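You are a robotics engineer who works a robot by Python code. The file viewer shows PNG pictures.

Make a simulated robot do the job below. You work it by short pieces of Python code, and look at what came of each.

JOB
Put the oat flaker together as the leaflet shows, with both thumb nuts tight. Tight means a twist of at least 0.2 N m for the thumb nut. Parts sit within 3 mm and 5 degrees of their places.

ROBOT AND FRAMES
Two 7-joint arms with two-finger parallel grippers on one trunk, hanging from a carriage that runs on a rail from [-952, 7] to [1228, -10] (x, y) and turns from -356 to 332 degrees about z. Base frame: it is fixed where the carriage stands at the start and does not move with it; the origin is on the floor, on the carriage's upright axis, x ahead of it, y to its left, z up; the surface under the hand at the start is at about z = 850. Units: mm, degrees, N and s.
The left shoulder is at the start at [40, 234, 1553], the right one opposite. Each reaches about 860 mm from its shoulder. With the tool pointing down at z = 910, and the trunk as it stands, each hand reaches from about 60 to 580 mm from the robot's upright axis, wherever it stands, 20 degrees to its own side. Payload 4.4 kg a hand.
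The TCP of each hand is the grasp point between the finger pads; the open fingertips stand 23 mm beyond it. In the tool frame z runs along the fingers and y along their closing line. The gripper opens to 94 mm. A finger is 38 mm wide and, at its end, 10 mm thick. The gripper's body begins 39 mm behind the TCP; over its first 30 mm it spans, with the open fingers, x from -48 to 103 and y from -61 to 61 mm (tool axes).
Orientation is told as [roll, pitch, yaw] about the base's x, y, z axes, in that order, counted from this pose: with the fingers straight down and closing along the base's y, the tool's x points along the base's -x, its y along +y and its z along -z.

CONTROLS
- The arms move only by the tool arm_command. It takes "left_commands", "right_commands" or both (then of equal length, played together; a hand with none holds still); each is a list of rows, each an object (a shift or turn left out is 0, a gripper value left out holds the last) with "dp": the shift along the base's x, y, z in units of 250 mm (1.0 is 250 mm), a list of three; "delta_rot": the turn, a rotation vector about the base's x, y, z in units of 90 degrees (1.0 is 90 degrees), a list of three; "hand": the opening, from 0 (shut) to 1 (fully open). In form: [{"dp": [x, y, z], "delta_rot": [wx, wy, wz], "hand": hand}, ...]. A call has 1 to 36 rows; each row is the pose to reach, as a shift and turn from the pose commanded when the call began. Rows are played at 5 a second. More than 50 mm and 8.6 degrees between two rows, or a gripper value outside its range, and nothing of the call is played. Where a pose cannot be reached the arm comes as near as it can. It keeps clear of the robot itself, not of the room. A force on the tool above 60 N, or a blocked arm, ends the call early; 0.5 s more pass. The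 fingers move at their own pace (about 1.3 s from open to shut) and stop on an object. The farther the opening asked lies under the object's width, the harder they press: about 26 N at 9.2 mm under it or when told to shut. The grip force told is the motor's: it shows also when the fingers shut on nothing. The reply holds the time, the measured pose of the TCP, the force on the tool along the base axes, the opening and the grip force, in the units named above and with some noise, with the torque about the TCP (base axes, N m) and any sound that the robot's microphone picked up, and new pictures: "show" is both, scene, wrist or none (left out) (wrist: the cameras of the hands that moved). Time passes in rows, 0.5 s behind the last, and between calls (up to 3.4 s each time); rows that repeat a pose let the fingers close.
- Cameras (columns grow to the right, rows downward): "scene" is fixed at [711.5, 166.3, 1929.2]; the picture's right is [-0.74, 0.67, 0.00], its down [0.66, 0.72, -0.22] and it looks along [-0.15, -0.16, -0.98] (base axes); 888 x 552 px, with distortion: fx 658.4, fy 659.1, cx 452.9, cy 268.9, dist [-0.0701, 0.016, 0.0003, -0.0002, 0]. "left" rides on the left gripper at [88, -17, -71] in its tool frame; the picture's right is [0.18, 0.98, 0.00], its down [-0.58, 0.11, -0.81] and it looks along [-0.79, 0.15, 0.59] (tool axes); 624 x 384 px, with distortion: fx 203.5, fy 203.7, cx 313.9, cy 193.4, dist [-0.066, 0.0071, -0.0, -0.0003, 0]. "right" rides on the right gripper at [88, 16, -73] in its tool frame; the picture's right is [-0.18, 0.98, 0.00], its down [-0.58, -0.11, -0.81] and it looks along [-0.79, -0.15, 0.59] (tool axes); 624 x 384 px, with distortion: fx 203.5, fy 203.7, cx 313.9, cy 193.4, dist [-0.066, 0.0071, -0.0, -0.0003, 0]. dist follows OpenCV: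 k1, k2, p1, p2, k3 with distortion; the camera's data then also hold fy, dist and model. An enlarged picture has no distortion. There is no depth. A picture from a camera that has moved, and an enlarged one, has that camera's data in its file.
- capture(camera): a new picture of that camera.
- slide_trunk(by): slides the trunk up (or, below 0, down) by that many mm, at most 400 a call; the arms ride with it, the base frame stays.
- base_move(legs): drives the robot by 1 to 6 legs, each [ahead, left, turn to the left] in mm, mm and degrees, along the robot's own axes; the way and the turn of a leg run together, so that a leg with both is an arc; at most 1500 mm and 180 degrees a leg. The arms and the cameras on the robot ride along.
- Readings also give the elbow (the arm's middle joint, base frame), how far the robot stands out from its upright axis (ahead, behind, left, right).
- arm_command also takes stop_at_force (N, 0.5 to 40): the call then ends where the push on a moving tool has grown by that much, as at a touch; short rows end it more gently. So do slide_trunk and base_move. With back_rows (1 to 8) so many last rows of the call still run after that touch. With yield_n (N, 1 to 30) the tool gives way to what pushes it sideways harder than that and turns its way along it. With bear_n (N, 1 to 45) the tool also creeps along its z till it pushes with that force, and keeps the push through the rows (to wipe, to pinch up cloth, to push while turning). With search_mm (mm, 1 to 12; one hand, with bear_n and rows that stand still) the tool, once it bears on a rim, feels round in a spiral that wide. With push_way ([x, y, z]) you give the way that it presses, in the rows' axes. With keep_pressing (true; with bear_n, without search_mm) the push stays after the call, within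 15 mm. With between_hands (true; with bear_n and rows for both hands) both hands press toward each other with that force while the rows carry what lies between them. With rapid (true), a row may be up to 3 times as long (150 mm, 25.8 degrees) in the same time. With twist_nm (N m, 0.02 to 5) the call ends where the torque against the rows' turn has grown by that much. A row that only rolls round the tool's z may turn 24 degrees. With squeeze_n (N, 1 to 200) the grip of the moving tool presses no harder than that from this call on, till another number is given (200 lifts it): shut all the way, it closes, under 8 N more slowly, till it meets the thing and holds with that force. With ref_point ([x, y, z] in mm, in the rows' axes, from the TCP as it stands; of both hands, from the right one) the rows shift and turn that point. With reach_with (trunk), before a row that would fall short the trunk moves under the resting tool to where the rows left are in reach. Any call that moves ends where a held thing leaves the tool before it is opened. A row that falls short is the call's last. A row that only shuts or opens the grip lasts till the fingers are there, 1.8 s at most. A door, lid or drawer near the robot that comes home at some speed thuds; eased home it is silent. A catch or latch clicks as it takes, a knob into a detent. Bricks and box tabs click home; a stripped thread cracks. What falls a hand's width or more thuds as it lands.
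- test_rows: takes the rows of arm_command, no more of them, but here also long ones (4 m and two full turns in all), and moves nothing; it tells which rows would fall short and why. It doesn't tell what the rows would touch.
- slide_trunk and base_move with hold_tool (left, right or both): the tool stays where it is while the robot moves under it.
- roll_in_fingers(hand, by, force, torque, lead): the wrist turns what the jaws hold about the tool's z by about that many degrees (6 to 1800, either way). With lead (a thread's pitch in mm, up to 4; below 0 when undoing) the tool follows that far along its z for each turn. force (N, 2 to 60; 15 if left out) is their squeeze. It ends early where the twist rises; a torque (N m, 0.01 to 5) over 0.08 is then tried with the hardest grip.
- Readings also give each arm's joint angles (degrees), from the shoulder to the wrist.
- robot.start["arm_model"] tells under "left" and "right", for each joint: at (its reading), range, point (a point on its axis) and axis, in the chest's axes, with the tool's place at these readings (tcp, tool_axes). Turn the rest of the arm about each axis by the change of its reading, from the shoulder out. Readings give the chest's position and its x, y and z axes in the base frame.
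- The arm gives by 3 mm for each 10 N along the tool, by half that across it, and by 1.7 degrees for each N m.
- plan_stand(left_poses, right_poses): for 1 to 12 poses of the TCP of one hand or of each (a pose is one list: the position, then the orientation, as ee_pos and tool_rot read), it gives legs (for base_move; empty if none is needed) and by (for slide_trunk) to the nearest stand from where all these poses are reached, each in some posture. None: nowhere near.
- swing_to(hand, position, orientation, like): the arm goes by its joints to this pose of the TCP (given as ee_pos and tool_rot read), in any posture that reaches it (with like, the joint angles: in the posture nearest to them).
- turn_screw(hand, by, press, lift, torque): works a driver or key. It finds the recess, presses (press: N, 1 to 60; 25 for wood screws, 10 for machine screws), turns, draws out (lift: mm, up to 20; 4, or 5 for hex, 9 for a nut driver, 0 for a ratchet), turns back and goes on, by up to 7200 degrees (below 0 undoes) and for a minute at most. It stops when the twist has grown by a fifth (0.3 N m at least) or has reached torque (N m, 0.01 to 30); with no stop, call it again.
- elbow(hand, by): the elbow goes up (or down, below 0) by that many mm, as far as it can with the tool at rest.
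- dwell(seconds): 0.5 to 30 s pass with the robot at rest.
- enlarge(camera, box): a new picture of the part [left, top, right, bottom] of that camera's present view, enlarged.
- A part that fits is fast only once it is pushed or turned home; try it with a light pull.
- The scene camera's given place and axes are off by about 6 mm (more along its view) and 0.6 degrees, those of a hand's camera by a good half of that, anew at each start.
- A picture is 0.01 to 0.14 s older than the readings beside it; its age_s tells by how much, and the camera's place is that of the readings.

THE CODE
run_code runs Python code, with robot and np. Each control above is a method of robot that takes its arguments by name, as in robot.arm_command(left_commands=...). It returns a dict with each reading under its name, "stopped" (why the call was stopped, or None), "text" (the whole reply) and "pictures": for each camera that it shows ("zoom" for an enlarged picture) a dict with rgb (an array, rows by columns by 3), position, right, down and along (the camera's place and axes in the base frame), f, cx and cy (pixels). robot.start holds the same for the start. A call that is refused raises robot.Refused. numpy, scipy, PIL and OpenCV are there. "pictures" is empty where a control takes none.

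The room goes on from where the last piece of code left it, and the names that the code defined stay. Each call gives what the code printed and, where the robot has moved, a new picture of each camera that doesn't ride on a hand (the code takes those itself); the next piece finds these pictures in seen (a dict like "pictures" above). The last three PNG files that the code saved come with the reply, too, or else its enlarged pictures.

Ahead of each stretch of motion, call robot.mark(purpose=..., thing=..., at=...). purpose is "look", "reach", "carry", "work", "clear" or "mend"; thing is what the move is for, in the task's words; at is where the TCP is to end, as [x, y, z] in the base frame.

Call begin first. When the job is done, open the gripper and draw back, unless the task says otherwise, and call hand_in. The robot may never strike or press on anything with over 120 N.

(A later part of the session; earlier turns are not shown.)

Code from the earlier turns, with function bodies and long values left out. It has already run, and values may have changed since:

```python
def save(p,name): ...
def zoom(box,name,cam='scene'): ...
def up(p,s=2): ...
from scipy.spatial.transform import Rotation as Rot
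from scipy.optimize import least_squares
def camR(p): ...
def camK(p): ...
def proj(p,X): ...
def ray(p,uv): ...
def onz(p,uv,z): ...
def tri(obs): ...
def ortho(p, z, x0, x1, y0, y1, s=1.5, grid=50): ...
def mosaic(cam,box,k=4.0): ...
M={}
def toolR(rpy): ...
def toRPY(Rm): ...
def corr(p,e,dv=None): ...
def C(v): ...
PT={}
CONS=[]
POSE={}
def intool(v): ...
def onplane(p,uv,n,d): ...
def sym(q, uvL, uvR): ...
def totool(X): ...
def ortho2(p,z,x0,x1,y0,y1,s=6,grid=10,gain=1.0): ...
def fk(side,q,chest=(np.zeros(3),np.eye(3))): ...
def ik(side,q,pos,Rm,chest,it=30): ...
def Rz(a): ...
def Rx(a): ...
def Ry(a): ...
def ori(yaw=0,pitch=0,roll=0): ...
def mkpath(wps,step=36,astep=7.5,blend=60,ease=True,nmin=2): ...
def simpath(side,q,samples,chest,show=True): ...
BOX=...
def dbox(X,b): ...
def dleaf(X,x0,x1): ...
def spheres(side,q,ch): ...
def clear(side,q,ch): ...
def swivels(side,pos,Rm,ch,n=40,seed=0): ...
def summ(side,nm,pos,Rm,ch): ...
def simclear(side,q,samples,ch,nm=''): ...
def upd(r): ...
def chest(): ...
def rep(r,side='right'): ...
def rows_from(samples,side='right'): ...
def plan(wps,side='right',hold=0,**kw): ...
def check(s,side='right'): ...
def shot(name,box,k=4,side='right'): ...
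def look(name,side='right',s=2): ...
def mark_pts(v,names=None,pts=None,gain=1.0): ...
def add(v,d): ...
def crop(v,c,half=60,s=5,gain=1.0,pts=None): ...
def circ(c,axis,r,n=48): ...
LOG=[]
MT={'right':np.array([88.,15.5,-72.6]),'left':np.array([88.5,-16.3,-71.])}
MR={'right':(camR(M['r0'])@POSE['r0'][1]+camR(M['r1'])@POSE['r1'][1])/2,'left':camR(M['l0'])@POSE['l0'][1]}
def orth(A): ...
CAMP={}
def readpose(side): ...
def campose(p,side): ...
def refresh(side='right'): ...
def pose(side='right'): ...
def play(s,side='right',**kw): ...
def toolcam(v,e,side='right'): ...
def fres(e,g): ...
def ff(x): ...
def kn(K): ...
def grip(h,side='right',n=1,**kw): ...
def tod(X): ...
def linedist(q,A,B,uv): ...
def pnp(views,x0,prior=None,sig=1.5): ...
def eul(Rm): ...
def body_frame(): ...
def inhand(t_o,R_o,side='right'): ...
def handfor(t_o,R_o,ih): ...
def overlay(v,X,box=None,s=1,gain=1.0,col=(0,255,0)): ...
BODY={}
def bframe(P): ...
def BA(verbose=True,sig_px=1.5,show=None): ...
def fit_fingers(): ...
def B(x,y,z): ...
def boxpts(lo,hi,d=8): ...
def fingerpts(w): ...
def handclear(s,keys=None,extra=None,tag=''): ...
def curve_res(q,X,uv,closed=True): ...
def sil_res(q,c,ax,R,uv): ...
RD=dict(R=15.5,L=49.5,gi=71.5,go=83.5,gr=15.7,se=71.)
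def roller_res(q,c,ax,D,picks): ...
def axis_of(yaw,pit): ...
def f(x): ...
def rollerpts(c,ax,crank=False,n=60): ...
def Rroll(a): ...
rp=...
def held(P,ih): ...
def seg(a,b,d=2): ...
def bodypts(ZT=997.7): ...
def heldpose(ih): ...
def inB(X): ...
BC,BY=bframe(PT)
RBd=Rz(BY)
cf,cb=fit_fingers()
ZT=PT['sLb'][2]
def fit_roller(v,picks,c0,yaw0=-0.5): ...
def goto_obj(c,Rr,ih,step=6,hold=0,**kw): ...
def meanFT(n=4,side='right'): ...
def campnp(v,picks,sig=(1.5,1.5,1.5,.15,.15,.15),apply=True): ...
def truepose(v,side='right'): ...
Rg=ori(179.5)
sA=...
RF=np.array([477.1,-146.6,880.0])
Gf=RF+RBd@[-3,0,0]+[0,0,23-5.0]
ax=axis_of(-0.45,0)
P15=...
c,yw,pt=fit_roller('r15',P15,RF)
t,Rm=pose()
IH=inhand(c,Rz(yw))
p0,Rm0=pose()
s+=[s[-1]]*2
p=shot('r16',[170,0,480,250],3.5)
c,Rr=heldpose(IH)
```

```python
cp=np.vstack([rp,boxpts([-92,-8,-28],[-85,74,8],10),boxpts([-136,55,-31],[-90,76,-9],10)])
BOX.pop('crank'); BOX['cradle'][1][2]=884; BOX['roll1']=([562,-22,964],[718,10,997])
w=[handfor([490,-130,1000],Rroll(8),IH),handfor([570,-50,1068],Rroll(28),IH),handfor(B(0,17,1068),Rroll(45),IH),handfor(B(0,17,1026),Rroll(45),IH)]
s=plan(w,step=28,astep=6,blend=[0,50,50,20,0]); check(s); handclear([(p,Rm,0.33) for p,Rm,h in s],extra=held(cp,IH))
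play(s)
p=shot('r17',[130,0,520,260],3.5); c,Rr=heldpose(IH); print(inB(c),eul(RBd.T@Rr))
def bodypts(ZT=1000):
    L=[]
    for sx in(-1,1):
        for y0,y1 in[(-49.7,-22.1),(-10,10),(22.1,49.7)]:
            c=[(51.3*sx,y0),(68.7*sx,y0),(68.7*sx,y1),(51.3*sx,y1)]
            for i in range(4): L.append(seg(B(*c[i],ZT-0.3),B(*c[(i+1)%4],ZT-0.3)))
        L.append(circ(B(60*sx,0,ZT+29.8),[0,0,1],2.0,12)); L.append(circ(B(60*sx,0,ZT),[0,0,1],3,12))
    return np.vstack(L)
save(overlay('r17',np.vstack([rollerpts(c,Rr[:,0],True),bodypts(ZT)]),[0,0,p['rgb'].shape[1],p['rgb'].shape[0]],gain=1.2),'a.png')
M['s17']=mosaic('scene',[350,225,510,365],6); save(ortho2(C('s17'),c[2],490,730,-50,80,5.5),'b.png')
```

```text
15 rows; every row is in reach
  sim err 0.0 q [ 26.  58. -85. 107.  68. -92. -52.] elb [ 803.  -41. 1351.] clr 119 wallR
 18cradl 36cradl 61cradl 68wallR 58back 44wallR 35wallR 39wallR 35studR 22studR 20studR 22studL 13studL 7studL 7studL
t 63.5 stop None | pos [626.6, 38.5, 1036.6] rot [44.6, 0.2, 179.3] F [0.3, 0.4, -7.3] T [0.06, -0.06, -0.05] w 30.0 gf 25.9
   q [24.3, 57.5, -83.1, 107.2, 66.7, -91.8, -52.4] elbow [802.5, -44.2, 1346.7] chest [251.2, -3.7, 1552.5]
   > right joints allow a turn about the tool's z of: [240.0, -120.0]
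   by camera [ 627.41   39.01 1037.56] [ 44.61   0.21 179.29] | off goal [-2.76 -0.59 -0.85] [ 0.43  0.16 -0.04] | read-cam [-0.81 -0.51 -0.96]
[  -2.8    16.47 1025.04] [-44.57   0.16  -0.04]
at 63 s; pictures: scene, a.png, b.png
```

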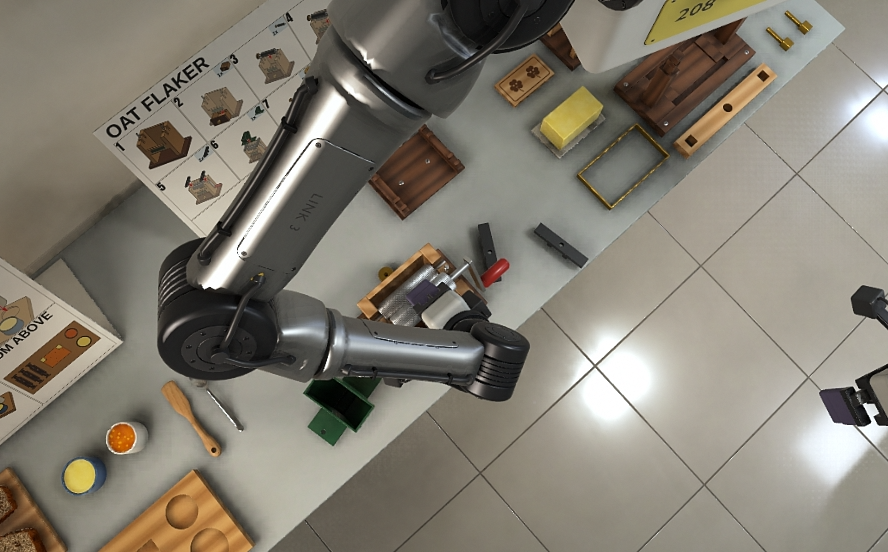

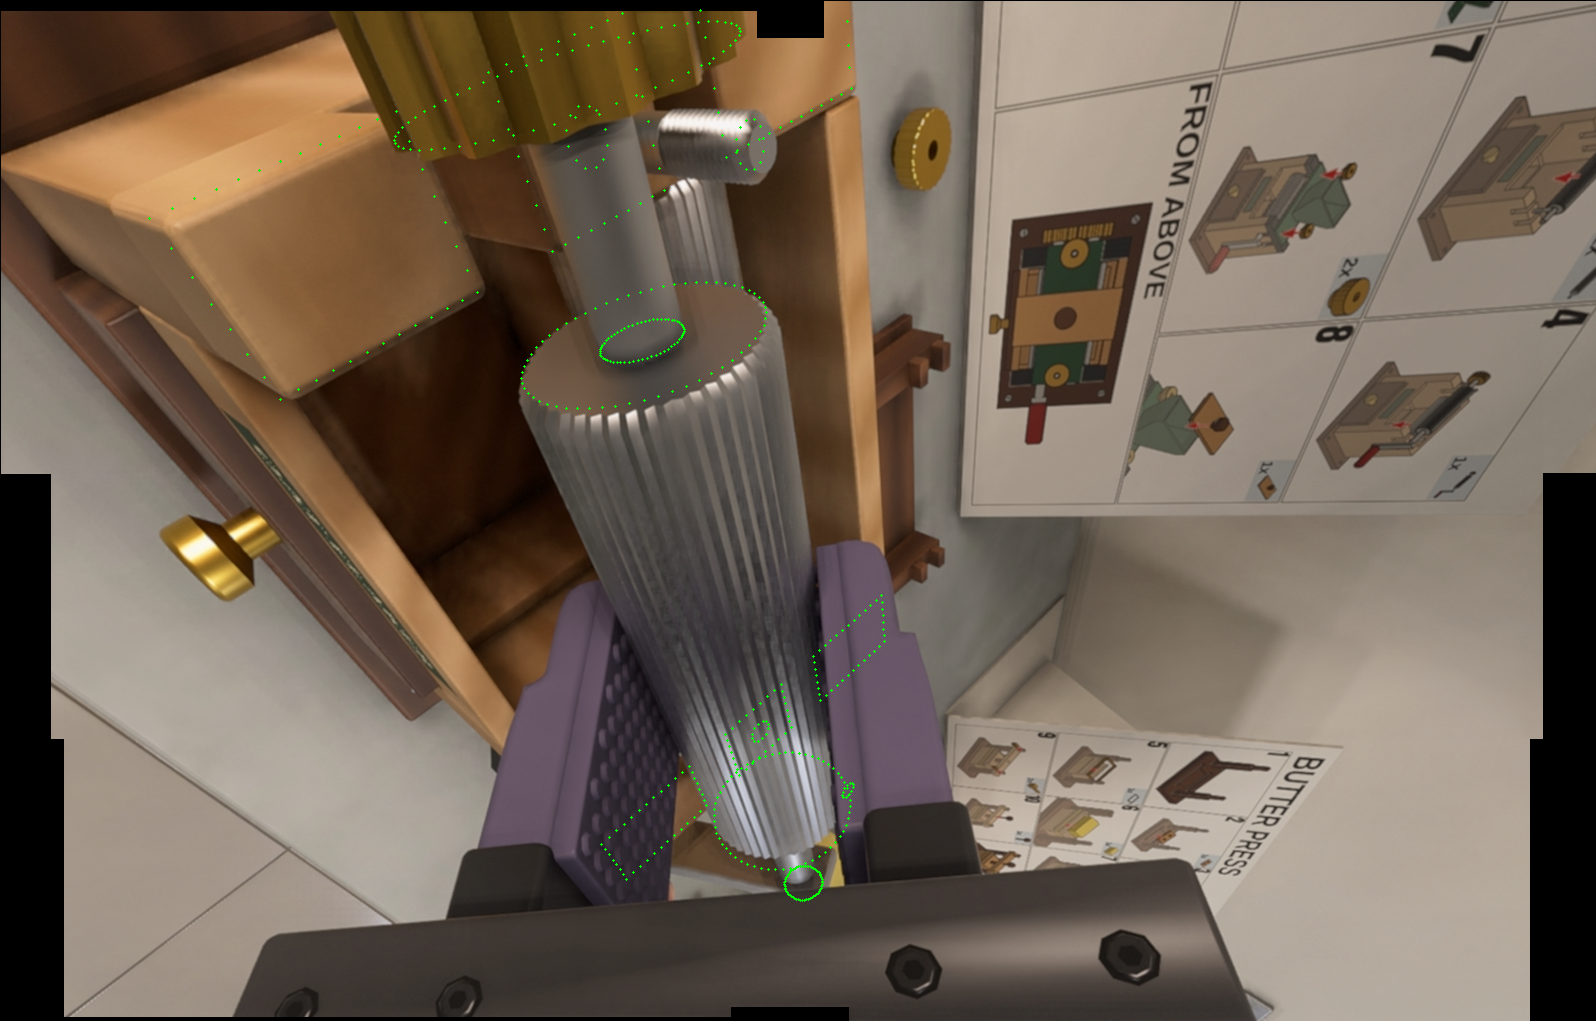

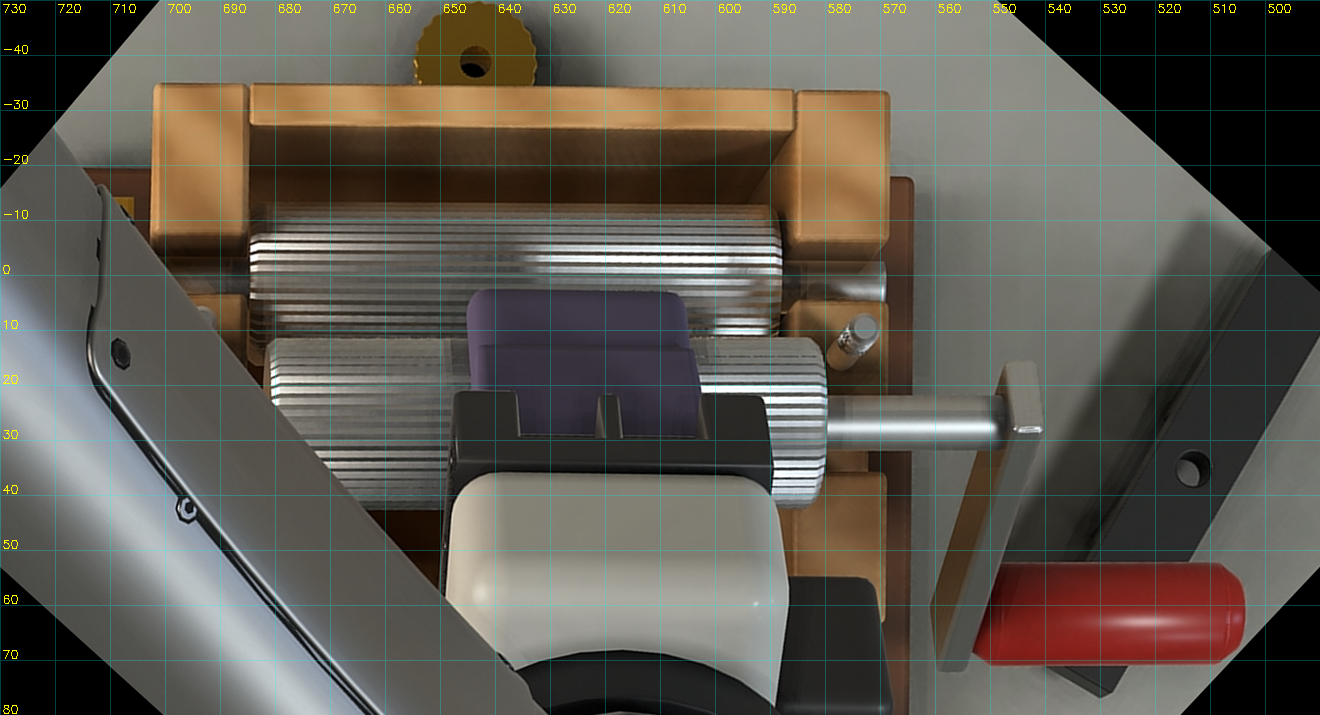

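```python
campnp('r17',[('studL',(762,147)),('fLib',(484,291)),(B(51.3,49.7,ZT-.3),(293,397)),(B(68.7,49.7,ZT-.3),(170,228)),('nut1',(933,150)),(B(51.3,-49.7,ZT-.3),(856,90))])
P17=dict(e=[(627,415),(720,377),(570,412),(767,315),(735,284),(521,385)],sil=[(530,425),(686,760),(783,370),(810,540)],fe=[(765,858),(815,848)],ssil=[(531,160),(590,320),(637,130),(678,290)],gi=[(428,160),(700,83),(615,118)])
q=C('r17'); S=C('s17'); zc=c[2]
PS=dict(sil=[tuple(proj(S,[x,y,zc])[0]) for x,y in[(678,11.3),(586,11.4),(660,42.7),(586,42.5)]],e=[tuple(proj(S,[681.3,20,zc])[0])])
def f(x): return np.array(roller_res(q,x[:3],axis_of(x[3],x[4]),RD,P17)+roller_res(S,x[:3],axis_of(x[3],x[4]),RD,PS))
s_=least_squares(f,[*c,-0.5,0],loss='soft_l1',f_scale=1.5); print(s_.fun.round(1)); x=s_.x; print(inB(x[:3]),x[3]-BY,x[4])
c1,yw,pt=fit_roller('r17',P17,c); print(inB(c1),yw-BY,pt)
t,Rm=truepose('r17'); print('true tcp - cam tcp',t-pose()[0]); print('in tool',Rm.T@(x[:3]-t))
```

```text
r17 shift world [0.57 1.39 0.15] rot [-0.04 -0.11 -0.06] res [-1.2, 1.3, 1.6, 0.0, 1.7, 2.3, -1.5, -7.1, 0.2, -0.9, -0.2, 0.7] sd [0.25 0.24 0.25 0.09 0.11 0.11]
[ 3.3  0.3 -1.9 -1.1  0.2  2.5  1.5  0.5 -2.4 -0.5  0.2  1.1  1.9 -1.
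  1.3  2.5 -0.4  3.2 -1.1  2.6  0.8 -1.7 -1.2 -1. ]
[  -2.22   17.08 1024.14] 1.0385206878391233 1.5563881537252724
res [ 2.6 -0.4 -2.6 -1.2  0.4  1.6  0.5 -0.6 -2.3 -0.  -0.5  1.1  1.6 -1.6
  1.2  2.7  0.1  3.  -1.1] sd [0.12 0.13 0.19 0.13 0.17]
[  -2.11   17.32 1024.24] 1.0020400615440166 1.7222784555427826
true tcp - cam tcp [0.64 1.44 0.02]
in tool [ 3.75 -0.12 18.81]
at 63 s; pictures: none, as the robot has not moved
```

```python
c_true=x[:3]; R_true=Rz(BY+0.9)@Ry(-1.2)@Rx(-44.6)
IH=(Rm.T@(c_true-t),Rm.T@R_true)
def move_obj(c_now,R_now,c_to,R_to,tcp_now,step=4,**kw):
    """relative move, from measured true poses"""
    p0,Rm0=pose(); dRm=R_to@R_now.T
    d=c_to+dRm@(tcp_now-c_now)-tcp_now
    s=plan([(p0+d,dRm@Rm0)],step=step); return play(s,**kw)
r=move_obj(c_true,R_true,B(0,16,1016),Rroll(45),t,stop_at_force=3)
c,Rr=heldpose(IH); print(inB(c),eul(RBd.T@Rr))
M['s18']=mosaic('scene',[350,225,510,365],6); save(ortho2(C('s18'),1016,530,710,-10,60,7),'a.png')
```

```text
t 64.8 stop None | pos [629.3, 37.7, 1027.3] rot [45.5, -1.1, 178.7] F [-0.6, 0.0, -7.8] T [0.03, -0.06, -0.01] w 30.0 gf 26.0
   q [24.1, 57.0, -82.9, 104.9, 68.0, -91.1, -54.6] elbow [797.6, -46.4, 1347.3] chest [251.1, -3.6, 1552.5]
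   > right joints allow a turn about the tool's z of: [230.0, -120.0]
   by camera [ 632.95   38.41 1031.17] [ 45.66  -0.91 178.76] | off goal [2.85 0.35 1.76] [-0.63 -0.06  0.38] | read-cam [-3.65 -0.71 -3.87]
[   2.31   14.83 1017.88] [-45.6    0.04   0.44]
at 65 s; pictures: scene, a.png
```

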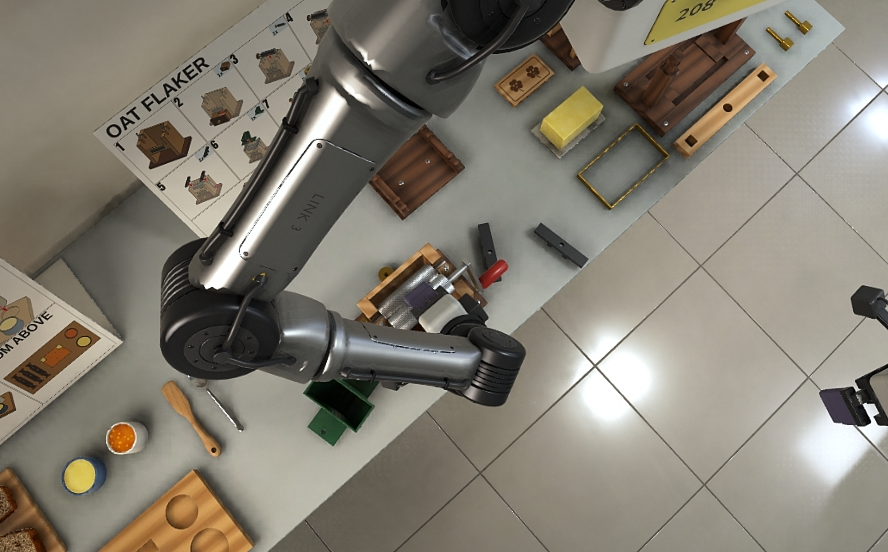

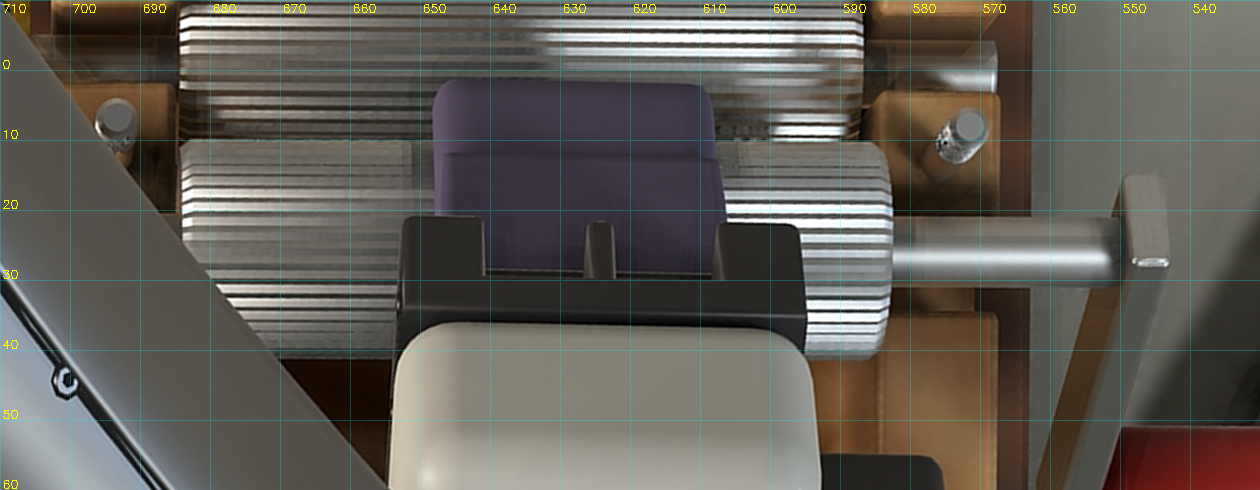

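```python
p0,Rm0=pose(); Rm1=Rz(-0.25)@Rm0
s=[(p0+[-0.5,0.6,-d],Rm1,0.) for d in(0.7,2.5,5,8,11,14)]
r=play(s,stop_at_force=4); c,Rr=heldpose(IH); print(inB(c),eul(RBd.T@Rr))
if r['stopped'] is None:
    p0,Rm0=pose()
    s=[(p0+[0,0,-d],Rm0,0.) for d in(3,7,11,15,18,20,21.5,22.5)]
    r=play(s,stop_at_force=9); c,Rr=heldpose(IH); print(inB(c),eul(RBd.T@Rr))
p=shot('r19',[130,0,520,260],3.5)
save(overlay('r19',np.vstack([rollerpts(c,Rr[:,0],True),bodypts(ZT)]),[0,0,1100,1000],gain=1.2),'a.png')
M['s19']=mosaic('scene',[350,225,510,365],6); save(ortho2(C('s19'),985,510,720,-30,70,6),'b.png')
```

```text
t 66.5 stop None | pos [630.9, 38.4, 1013.1] rot [45.5, -0.8, 178.3] F [-0.8, 0.0, -7.5] T [0.09, -0.09, 0.04] w 30.0 gf 26.6
   q [24.5, 55.6, -84.5, 101.7, 68.0, -89.2, -55.3] elbow [795.9, -38.6, 1338.0] chest [251.1, -3.7, 1552.7]
   > right joints allow a turn about the tool's z of: [240.0, -120.0]
   by camera [ 631.99   40.18 1014.46] [ 45.51  -0.97 178.3 ] | off goal [-0.46  1.17 -2.71] [ 0.15  0.06 -0.21] | read-cam [-1.09 -1.78 -1.36]
[   1.2    16.59 1001.14] [-45.45   0.1   -0.02]
t 68.4 stop None | pos [630.1, 39.4, 992.7] rot [45.6, -0.8, 178.1] F [-1.4, -1.9, -6.0] T [0.0, 0.02, -0.07] w 30.0 gf 25.7
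   q [23.7, 53.5, -84.7, 97.6, 67.4, -87.6, -56.9] elbow [783.7, -32.5, 1327.1] chest [251.1, -3.8, 1552.7]
   > right joints allow a turn about the tool's z of: [250.0, -120.0]
   by camera [631.61  39.95 993.83] [ 45.45  -0.98 178.04] | off goal [-0.37 -0.24  1.87] [ 0.06  0.01 -0.26] | read-cam [-1.51 -0.55 -1.13]
[  0.77  16.35 980.49] [-45.39   0.11  -0.28]
at 68 s; pictures: scene, a.png, b.png
```

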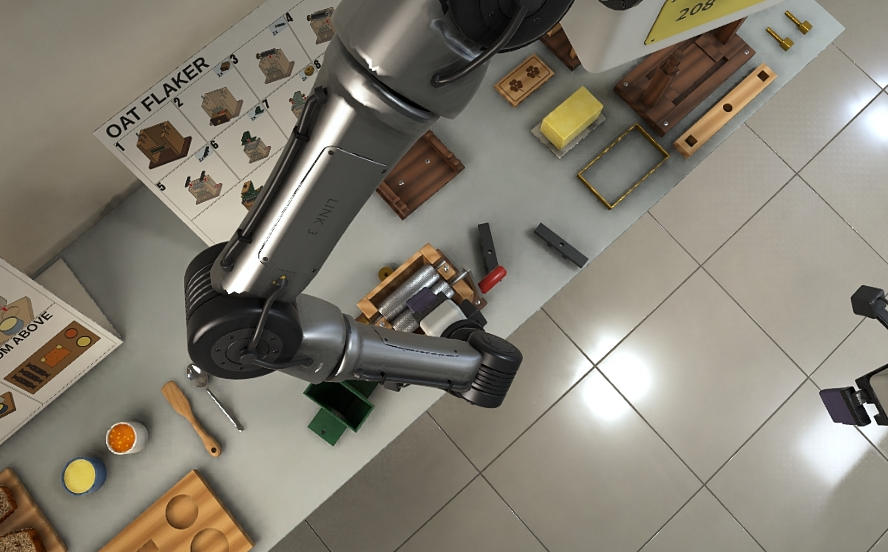

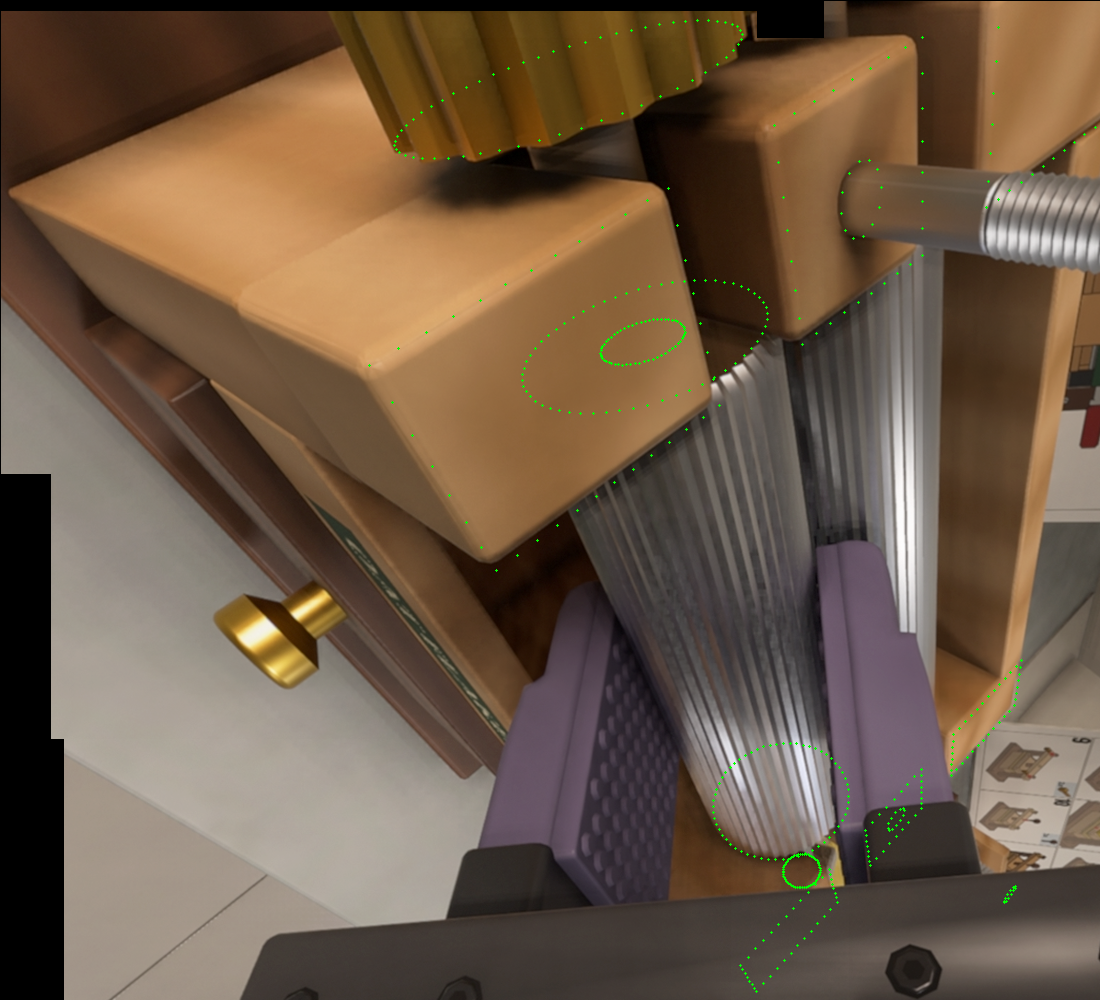

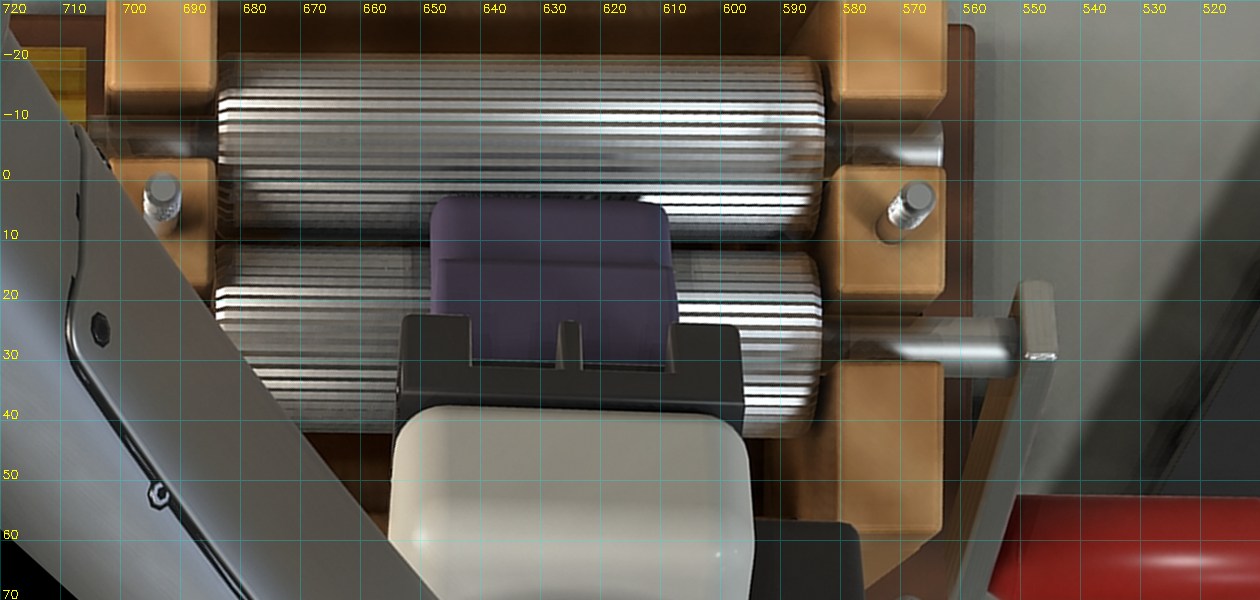

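```python
p0,Rm0=pose()
sA=[(p0+[0,0,-0.8],Rm0,0.0),(p0+[0,0,-0.8],Rm0,0.385)]+mkpath([(p0+[0,0,-0.8],Rm0,0.385),(p0-Rm0[:,2]*50+[0,0,12],Rm0,0.385)],step=20)
robot.mark(purpose='clear',thing='crank roller',at=sA[-1][0].tolist())
play(sA)
M['s20']=mosaic('scene',[350,210,530,365],6); save(ortho2(C('s20'),980,480,720,-40,80,5.5),'a.png')
p=shot('r20',[130,0,520,260],3.5); save(overlay('r20',bodypts(ZT),[0,0,1400,1000],gain=1.2),'b.png')
```

```text
t 70.8 stop None | pos [633.0, 75.8, 1040.5] rot [45.6, -0.9, 178.1] F [0.2, -0.8, 0.6] T [-0.01, 0.0, 0.03] w 36.3 gf 0.0
   q [28.1, 55.2, -82.2, 103.2, 71.2, -94.2, -54.9] elbow [796.2, -22.9, 1346.8] chest [251.4, -3.6, 1552.7]
   > right joints allow a turn about the tool's z of: [230.0, -120.0]
   by camera [ 634.5    75.14 1043.67] [ 45.48  -0.92 178.08] | off goal [ 1.07 -0.39  2.77] [-0.03 -0.05  0.05] | read-cam [-1.5   0.66 -3.17]
at 71 s; pictures: scene, a.png, b.png
```

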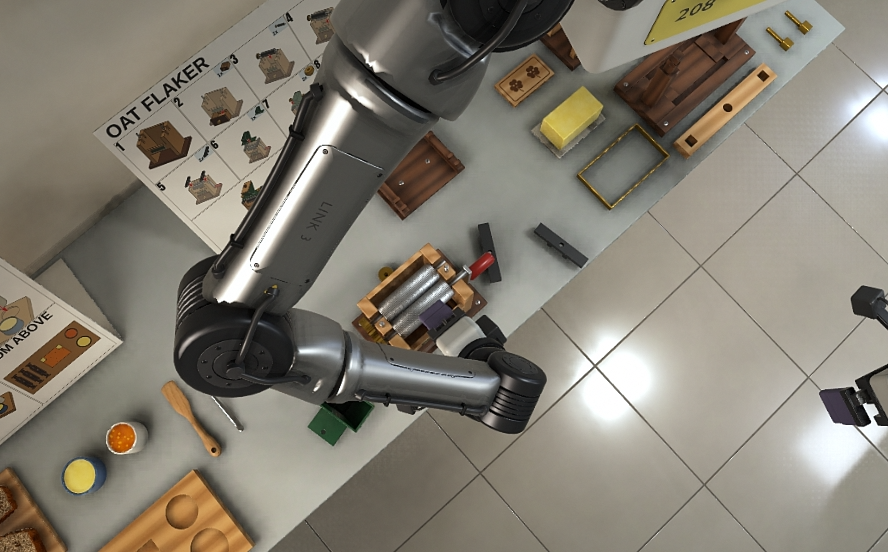

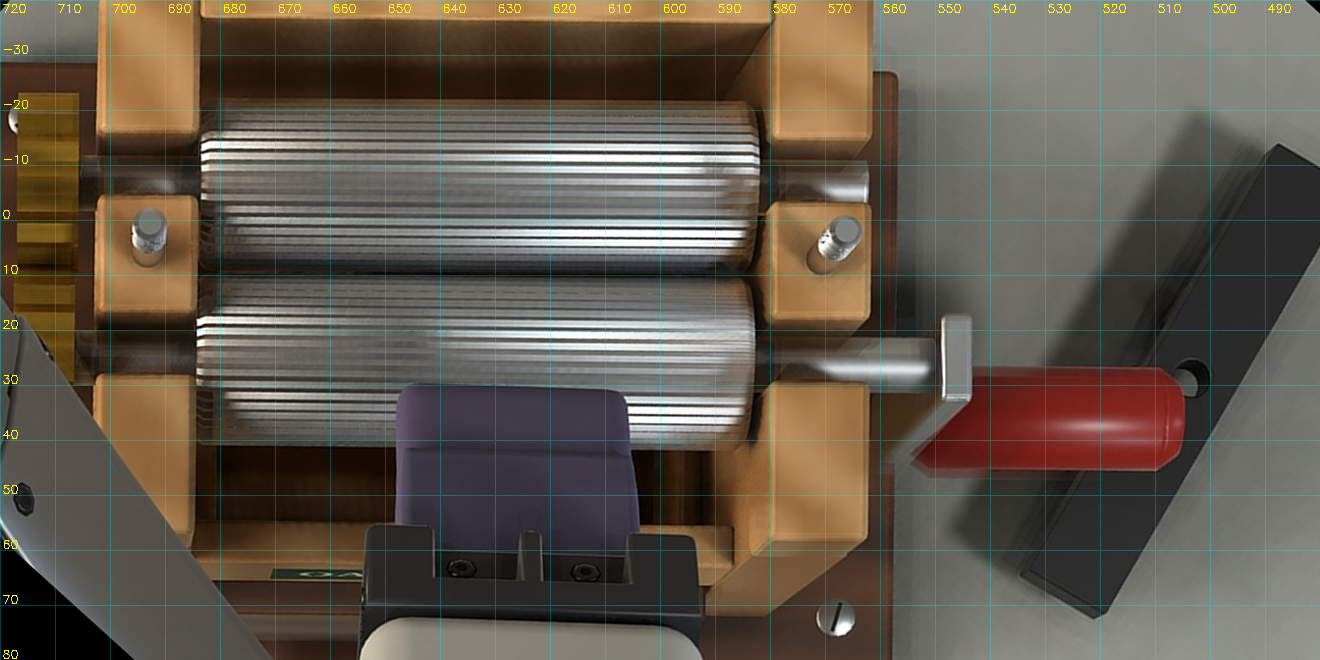

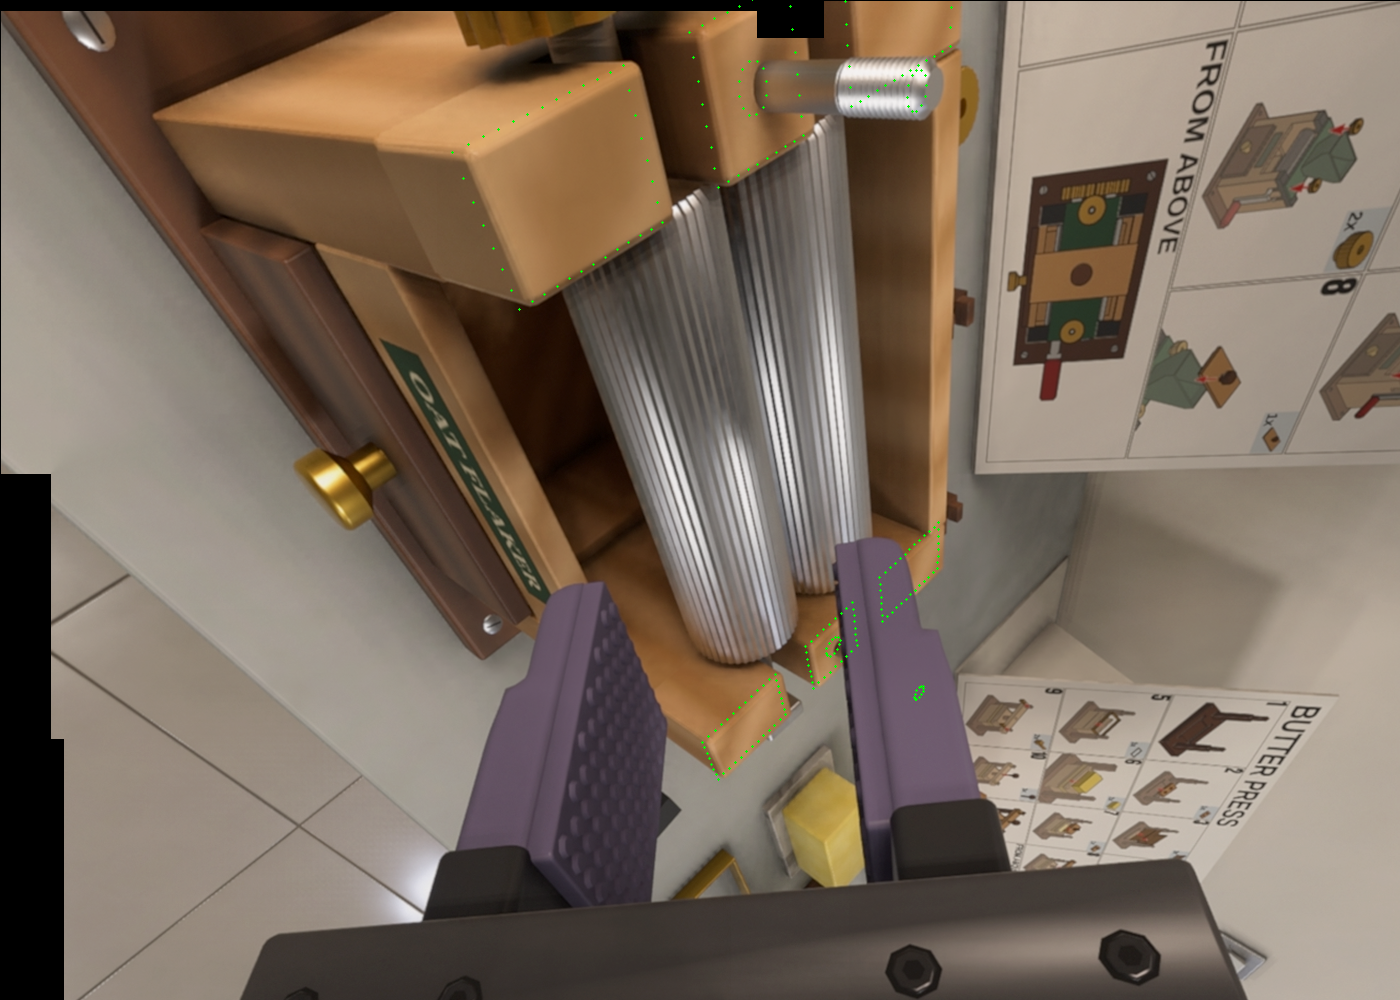

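```python
campnp('r20',[('studL',(934,87)),('fLib',(670,215)),(B(51.3,49.7,ZT-.3),(531,303)),(B(68.7,49.7,ZT-.3),(471,153)),(B(68.7,22.1,ZT-.3),(637,66)),('scrD',(96,30)),('scrB',(492,624)),(B(-68.7,49.7,ZT-.3),(722,777)),(B(-51.3,22.1,ZT-.3),(778,675))])
campnp('r16',dict(crS1=(721,245),crS2=(729,522)))
def boxedges(lo,hi,d=2):
    L=[]
    for k in range(3):
        i,j=[a for a in range(3) if a!=k]
        for u in(lo[i],hi[i]):
            for v in(lo[j],hi[j]):
                a=np.zeros(3);b=np.zeros(3); a[i]=b[i]=u; a[j]=b[j]=v; a[k]=lo[k]; b[k]=hi[k]; L.append(seg(a,b,d))
    return np.vstack(L)
def capmodel(tb=10.5,tl=13.5):  # origin: hole centre on the top face; x along the bar
    return np.vstack([boxedges([-50,-9,-tb],[50,9,0]),boxedges([11.5,-8,-tb-tl],[20.5,8,-tb]),boxedges([-20.5,-8,-tb-tl],[-11.5,8,-tb]),circ([0,0,0],[0,0,1],4,24)])
save(ortho2(C('s1'),876,340,530,-50,150,5,gain=2.0),'a.png')
C1=np.array([481.2,13.7,876.]); C2=np.array([384.5,85,876.])
X=np.vstack([C1+capmodel()@Rz(60).T,C2+capmodel()@Rz(99.3).T])
save(np.hstack([overlay('r16',X,[30,500,230,900],s=2.5,gain=1.8),overlay('r8',X,[40,560,240,960],s=2.5,gain=1.8)]),'b.png'); save(overlay('l0',X,[850,40,1230,380],s=3,gain=2),'c.png')
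```

```text
r20 shift world [-0.1   2.23 -0.37] rot [-0.11 -0.19  0.17] res [-4.9, 3.0, 2.1, 3.2, 1.3, 3.1, -2.4, -3.4, -0.5, -1.6, -0.3, -3.9, 2.7, 1.0, 1.9, 0.3, 3.1, -2.4] sd [0.26 0.42 0.31 0.12 0.1  0.11]
r16 shift world [-0.29  0.56  0.29] rot [0.01 0.02 0.02] res [-0.5, -0.0, 0.6, 0.2] sd [0.49 0.69 0.88 0.14 0.14 0.15]
at 71 s; pictures: a.png, b.png, c.png
```

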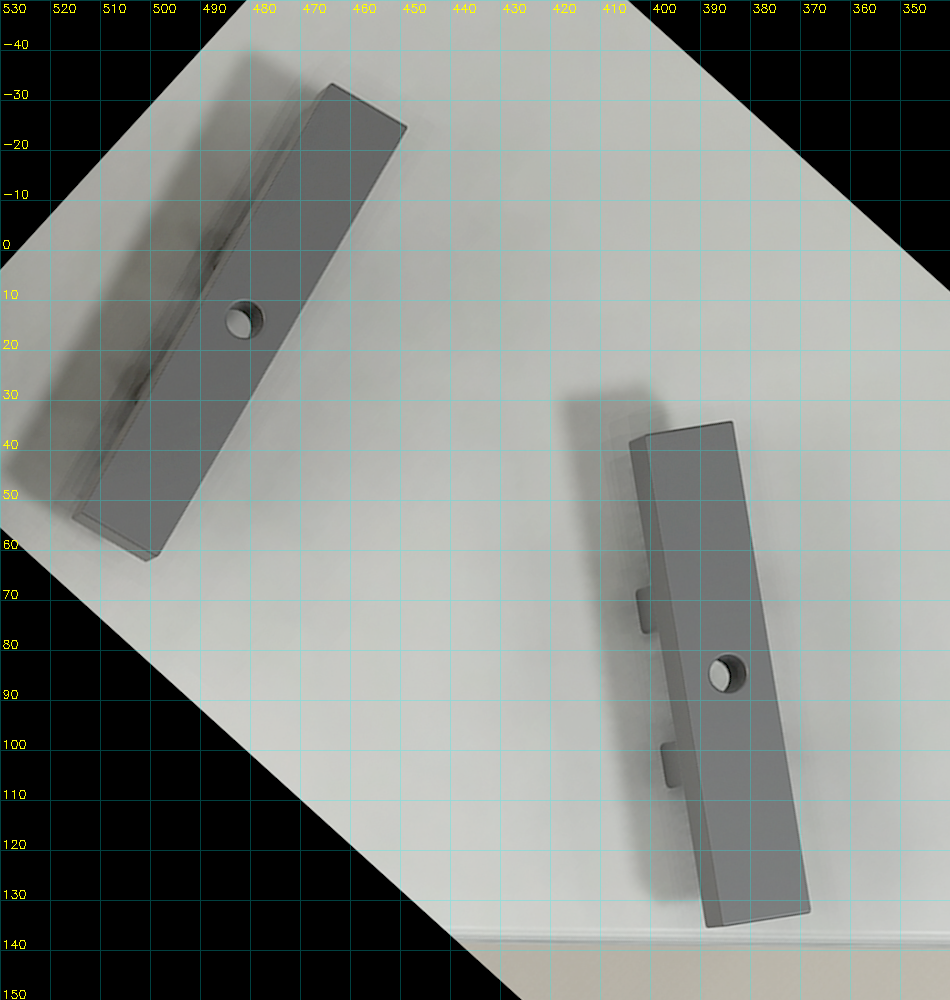

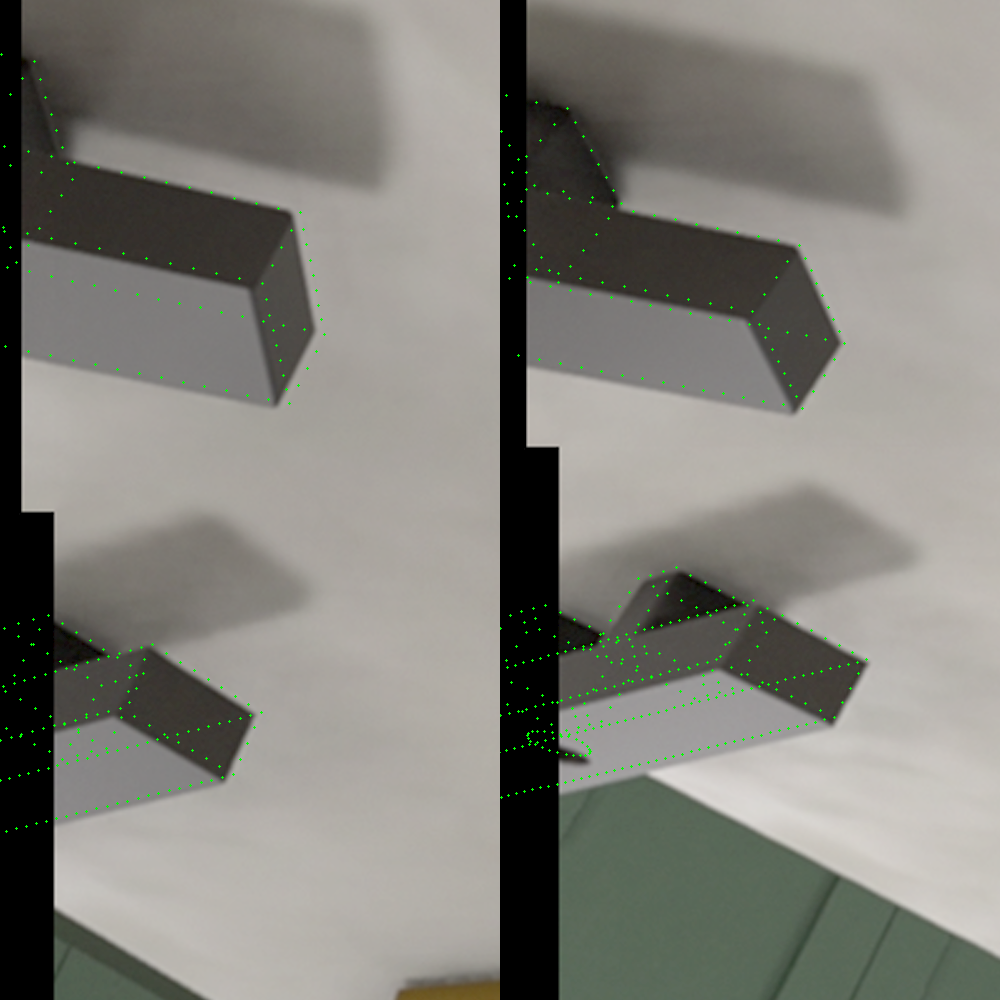

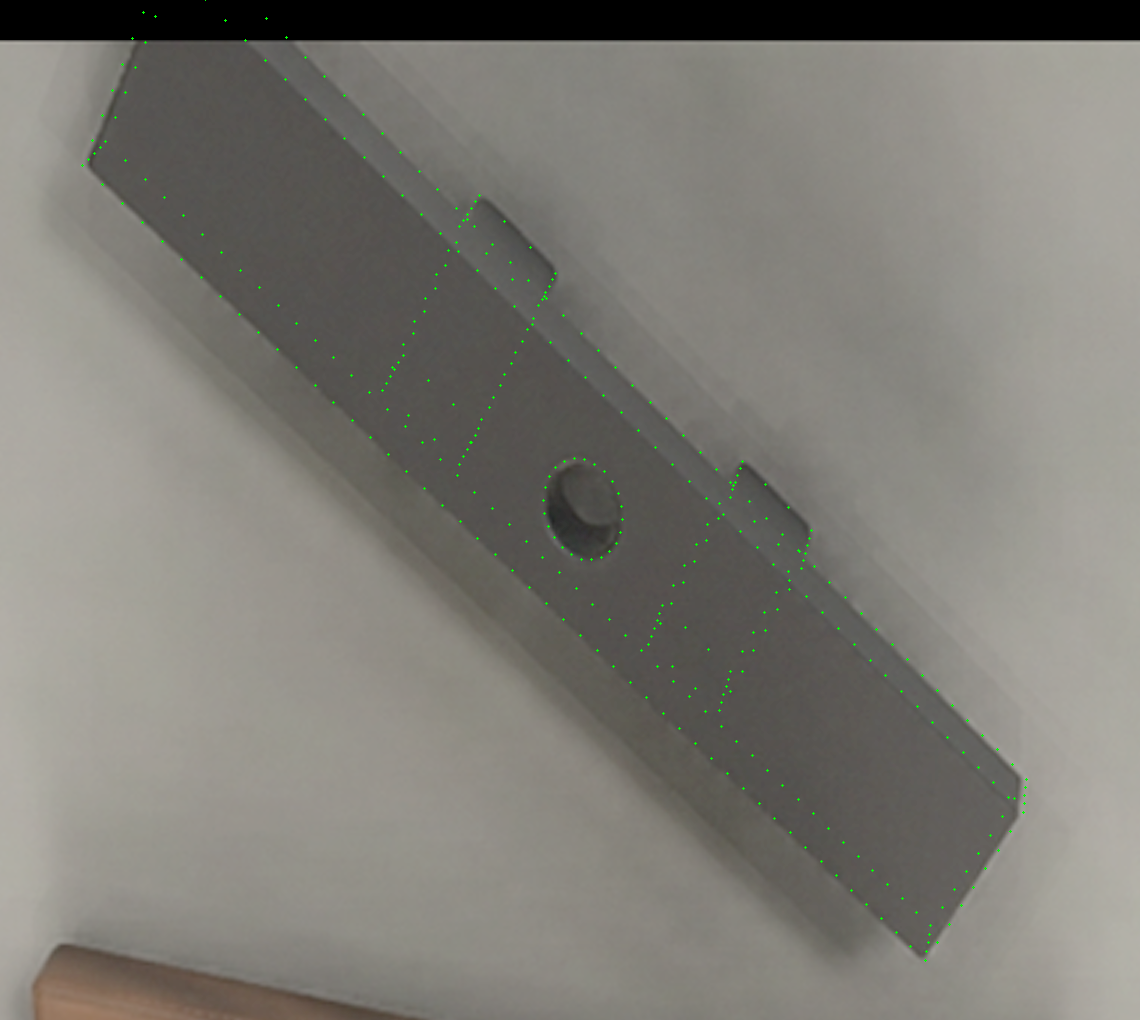

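```python
A=np.array([l['read'][1].T@(l['cam']['position']-l['read'][0]) for l in LOG]); MTavg=A.mean(0); print(MTavg,A.std(0),len(A))
print(np.array([np.degrees(Rot.from_matrix(campose(l['cam'],'right')[1].T@l['read'][1]).as_rotvec()) for l in LOG]).mean(0))
BODY.update(fLif=(51.3,49.7,997),fLof=(68.7,49.7,997),fLob=(68.7,22.1,997),bLib=(51.3,-49.7,997),fRof=(-68.7,49.7,997),fRib=(-51.3,22.1,997))
add('r12',dict(studL=(650.3,469),sLb=(495,403),mLof=(383,371),mLif=(458,505),fLib=(374,560),scrC=(309,50),nut1=(895,235)))
add('r13',dict(studL=(745.5,491),sLb=(549,410),mLof=(425,374),mLif=(505,525),fLib=(413,588),scrC=(324,24),nut1=(927,222),wLb=(842,132)))
add('r17',dict(studL=(762,147),fLib=(484,291),fLif=(293,397),nut1=(933,150),bLib=(856,90)))
add('r20',dict(studL=(934,87),fLib=(670,215),fLif=(531,303),fLof=(471,153),fLob=(637,66),scrD=(96,30),scrB=(492,624),fRof=(722,777),fRib=(778,675)))
add('r16',dict(crS1=(721,245),crS2=(729,522)))
CONS.append(lambda P,c:np.array([P[k][2]-P['sLb'][2]+0.3 for k in('fLif','fLof','fLob','bLib','fRof','fRib')])/0.3)
CF=cf.copy()
CONS.append(lambda P,c:(MTavg+MR['right'].T@c['right'][:3]-CF)/np.array([.5,.4,.7]))
SIGV=np.array([.9,.9,.9,.1,.1,.1])
s=BA(show=['studL','studR','sLb','nut1','nut2','scrC','cap1','hRb','crS1'])
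BC,BY=bframe(PT); RBd=Rz(BY); cf,cb=fit_fingers(); MT['right']=MT['right']+cf-cb; ZT=PT['sLb'][2]; print(ZT,MT)
```

```text
[ 87.33  16.53 -72.81] [0.8  0.98 0.88] 24
[-0.03 -0.   -0.  ]
scene [1.25, -5.13, 2.09, -0.19, 0.3, -0.22] +- [2.07, 2.18, 1.91, 0.12, 0.12, 0.1]
left [-1.46, 3.77, -3.31, -0.04, -0.48, -0.03] +- [1.23, 1.21, 1.23, 0.14, 0.14, 0.13]
right [2.14, -2.63, 0.25, -0.12, -0.21, 0.05] +- [0.31, 0.46, 0.44, 0.07, 0.08, 0.08]
scrC [715.51 -41.03 864.39] sd [0.48 0.47 0.67] {'s0': 1.0, 'r0': 0.7, 'r1': 0.8, 'r4': 0.5, 'r11': 1.0, 'r12': 0.8, 'r13': 2.2}
studR [ 573.3     9.67 1028.14] sd [0.43 0.54 0.64] {'s0': 2.7, 'l0': 0.3, 'r0': 1.1}
studL [ 693.17    8.9  1029.21] sd [0.42 0.46 0.54] {'s0': 1.2, 'l0': 1.6, 'r0': 2.2, 'r1': 0.2, 'r11': 0.3, 'r12': 0.6, 'r13': 0.6, 'r17': 0.5, 'r20': 2.2}
nut1 [ 612.37 -234.83  867.29] sd [0.5  0.48 0.71] {'s0': 0.9, 'l0': 0.8, 'r0': 0.8, 'r2': 1.4, 'r4': 0.3, 'r11': 1.3, 'r12': 0.7, 'r13': 0.7, 'r17': 0.2}
nut2 [632.24 -74.66 867.34] sd [0.5  0.55 0.74] {'s0': 0.6, 'r0': 0.5, 'r2': 0.8, 'r4': 0.3}
crS1 [ 506.63 -181.71  856.24] sd [0.49 0.49 0.84] {'s0': 0.5, 'l0': 0.4, 'r0': 0.9, 'r1': 1.5, 'r8': 0.3, 'r16': 0.1}
cap1 [480.75  12.93 875.85] sd [0.65 0.7  1.87] {'s0': 0.4, 'l0': 0.3}
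hRb [803.02 -17.65 925.73] sd [0.55 0.59 0.73] {'s0': 0.3, 'l0': 0.7, 'r0': 1.6, 'r1': 0.4}
sLb [692.9    8.73 998.92] sd [0.43 0.45 0.55] {'r11': 0.7, 'r12': 0.6, 'r13': 0.8}
{'l0': [-0.19, 0.49, -0.22, -0.0, -0.04, -0.0], 'r0': [-0.21, 0.05, 0.18, 0.02, -0.06, -0.01], 'r1': [1.0, 0.08, -0.65, -0.02, 0.03, -0.03], 'r2': [0.03, 0.18, -0.05, -0.04, 0.02, -0.05], 'r4': [0.0, 0.23, 0.64, -0.02, 0.02, 0.01], 'r7': [1.45, -0.89, -0.4, 0.01, 0.03, 0.02], 'r8': [-0.12, 0.14, 0.13, -0.0, -0.0, -0.0], 'r11': [-0.27, -0.67, -0.03, -0.08, 0.04, 0.06], 'r12': [-0.55, -0.07, 0.23, -0.03, 0.0, -0.07], 'r13': [0.34, -0.16, -1.42, 0.07, -0.05, 0.08], 'r17': [-0.78, 0.06, -0.63, 0.01, -0.04, 0.01], 'r20': [-1.49, 0.38, -0.01, 0.08, -0.02, -0.01], 'r16': [0.13, 0.34, 0.03, -0.01, 0.01, 0.0]} cost 62.3
body (array([633.08,   9.45,   0.  ]), np.float64(-0.5452905224173636)) cam in tool [ 86.99  18.46 -68.81]
cam in finger frame [ 87.71  18.78 -69.89] by BA [ 86.99  18.46 -68.81] cost 15.0422993764268 MT would be [ 86.78  16.43 -72.16]
998.9228441871214 {'right': array([ 86.78,  16.43, -72.16]), 'left': array([ 88.5, -16.3, -71. ])}
at 71 s; pictures: none, as the robot has not moved
```

```python
def pose(side='right'):
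    a,Ra=campose(CAMP[side],side); b,Rb=readpose(side)
    b=b+Rb@(MTavg-MT[side])*0.5 if side=='right' else b
    return (a+b)/2,orth(Ra+Rb)
def shot(name,box,k=4,side='right'):
    M[name]=mosaic(side,box,k); POSE[name]=pose(side); t,Rm=POSE[name]; p=M[name]
    Rc=MR[side]@Rm.T; pos=t+Rm@MT[side]
    p['position']=pos; p['right'],p['down'],p['along']=Rc
    return p
BOX.update(wallR=([563.8,-40.5,849],[582.3,60.3,999]),wallL=([684,-41.5,849],[702.3,59,999]),back=([582,-41,849],[685,-32.5,999]),studR=([570,6.5,990],[576.5,13.2,1029]),studL=([690,5.7,990],[696.3,12.2,1029]),roll1=([562,-23,964],[718,42,996]),crank=([541,17,900],[550,34,990]),handle=([490,15,899],[543,37,921]))
BOX['table'][1][2]=851
C1=np.array([480.8,13.0,875.3]); a1=Rz(60)@[1,0,0]
G=C1-24*a1+[0,0,23-8.5]; Rg=ori(60)
s=plan([(np.array([590,60,1090.]),ori(150,0,25),0.4),(np.array([480,-15,1075.]),ori(85,0,0),0.4),(G+[-4,-3,80],Rg,0.38),(G+[0,0,28],Rg,0.36)],blend=[0,50,60,30,0]); check(s); handclear(s+[(G,Rg,0.36)])
robot.mark(purpose='reach',thing='first bearing cap',at=G.tolist())
```

```text
21 rows; every row is in reach
  sim err 0.0 q [-13.  42. -68. 106.   2. -62.  84.] elb [ 687. -170. 1262.] clr 59 studR
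 34roll1 35wallR 39wallR 46studR 48studR 47studR 45studR 38studR 31studR 27studR 28studR 36studR 46studR 54studR 58studR 48crank 42crank 44crank 19handl 15handl 15handl 7handl
at 71 s; pictures: scene
```

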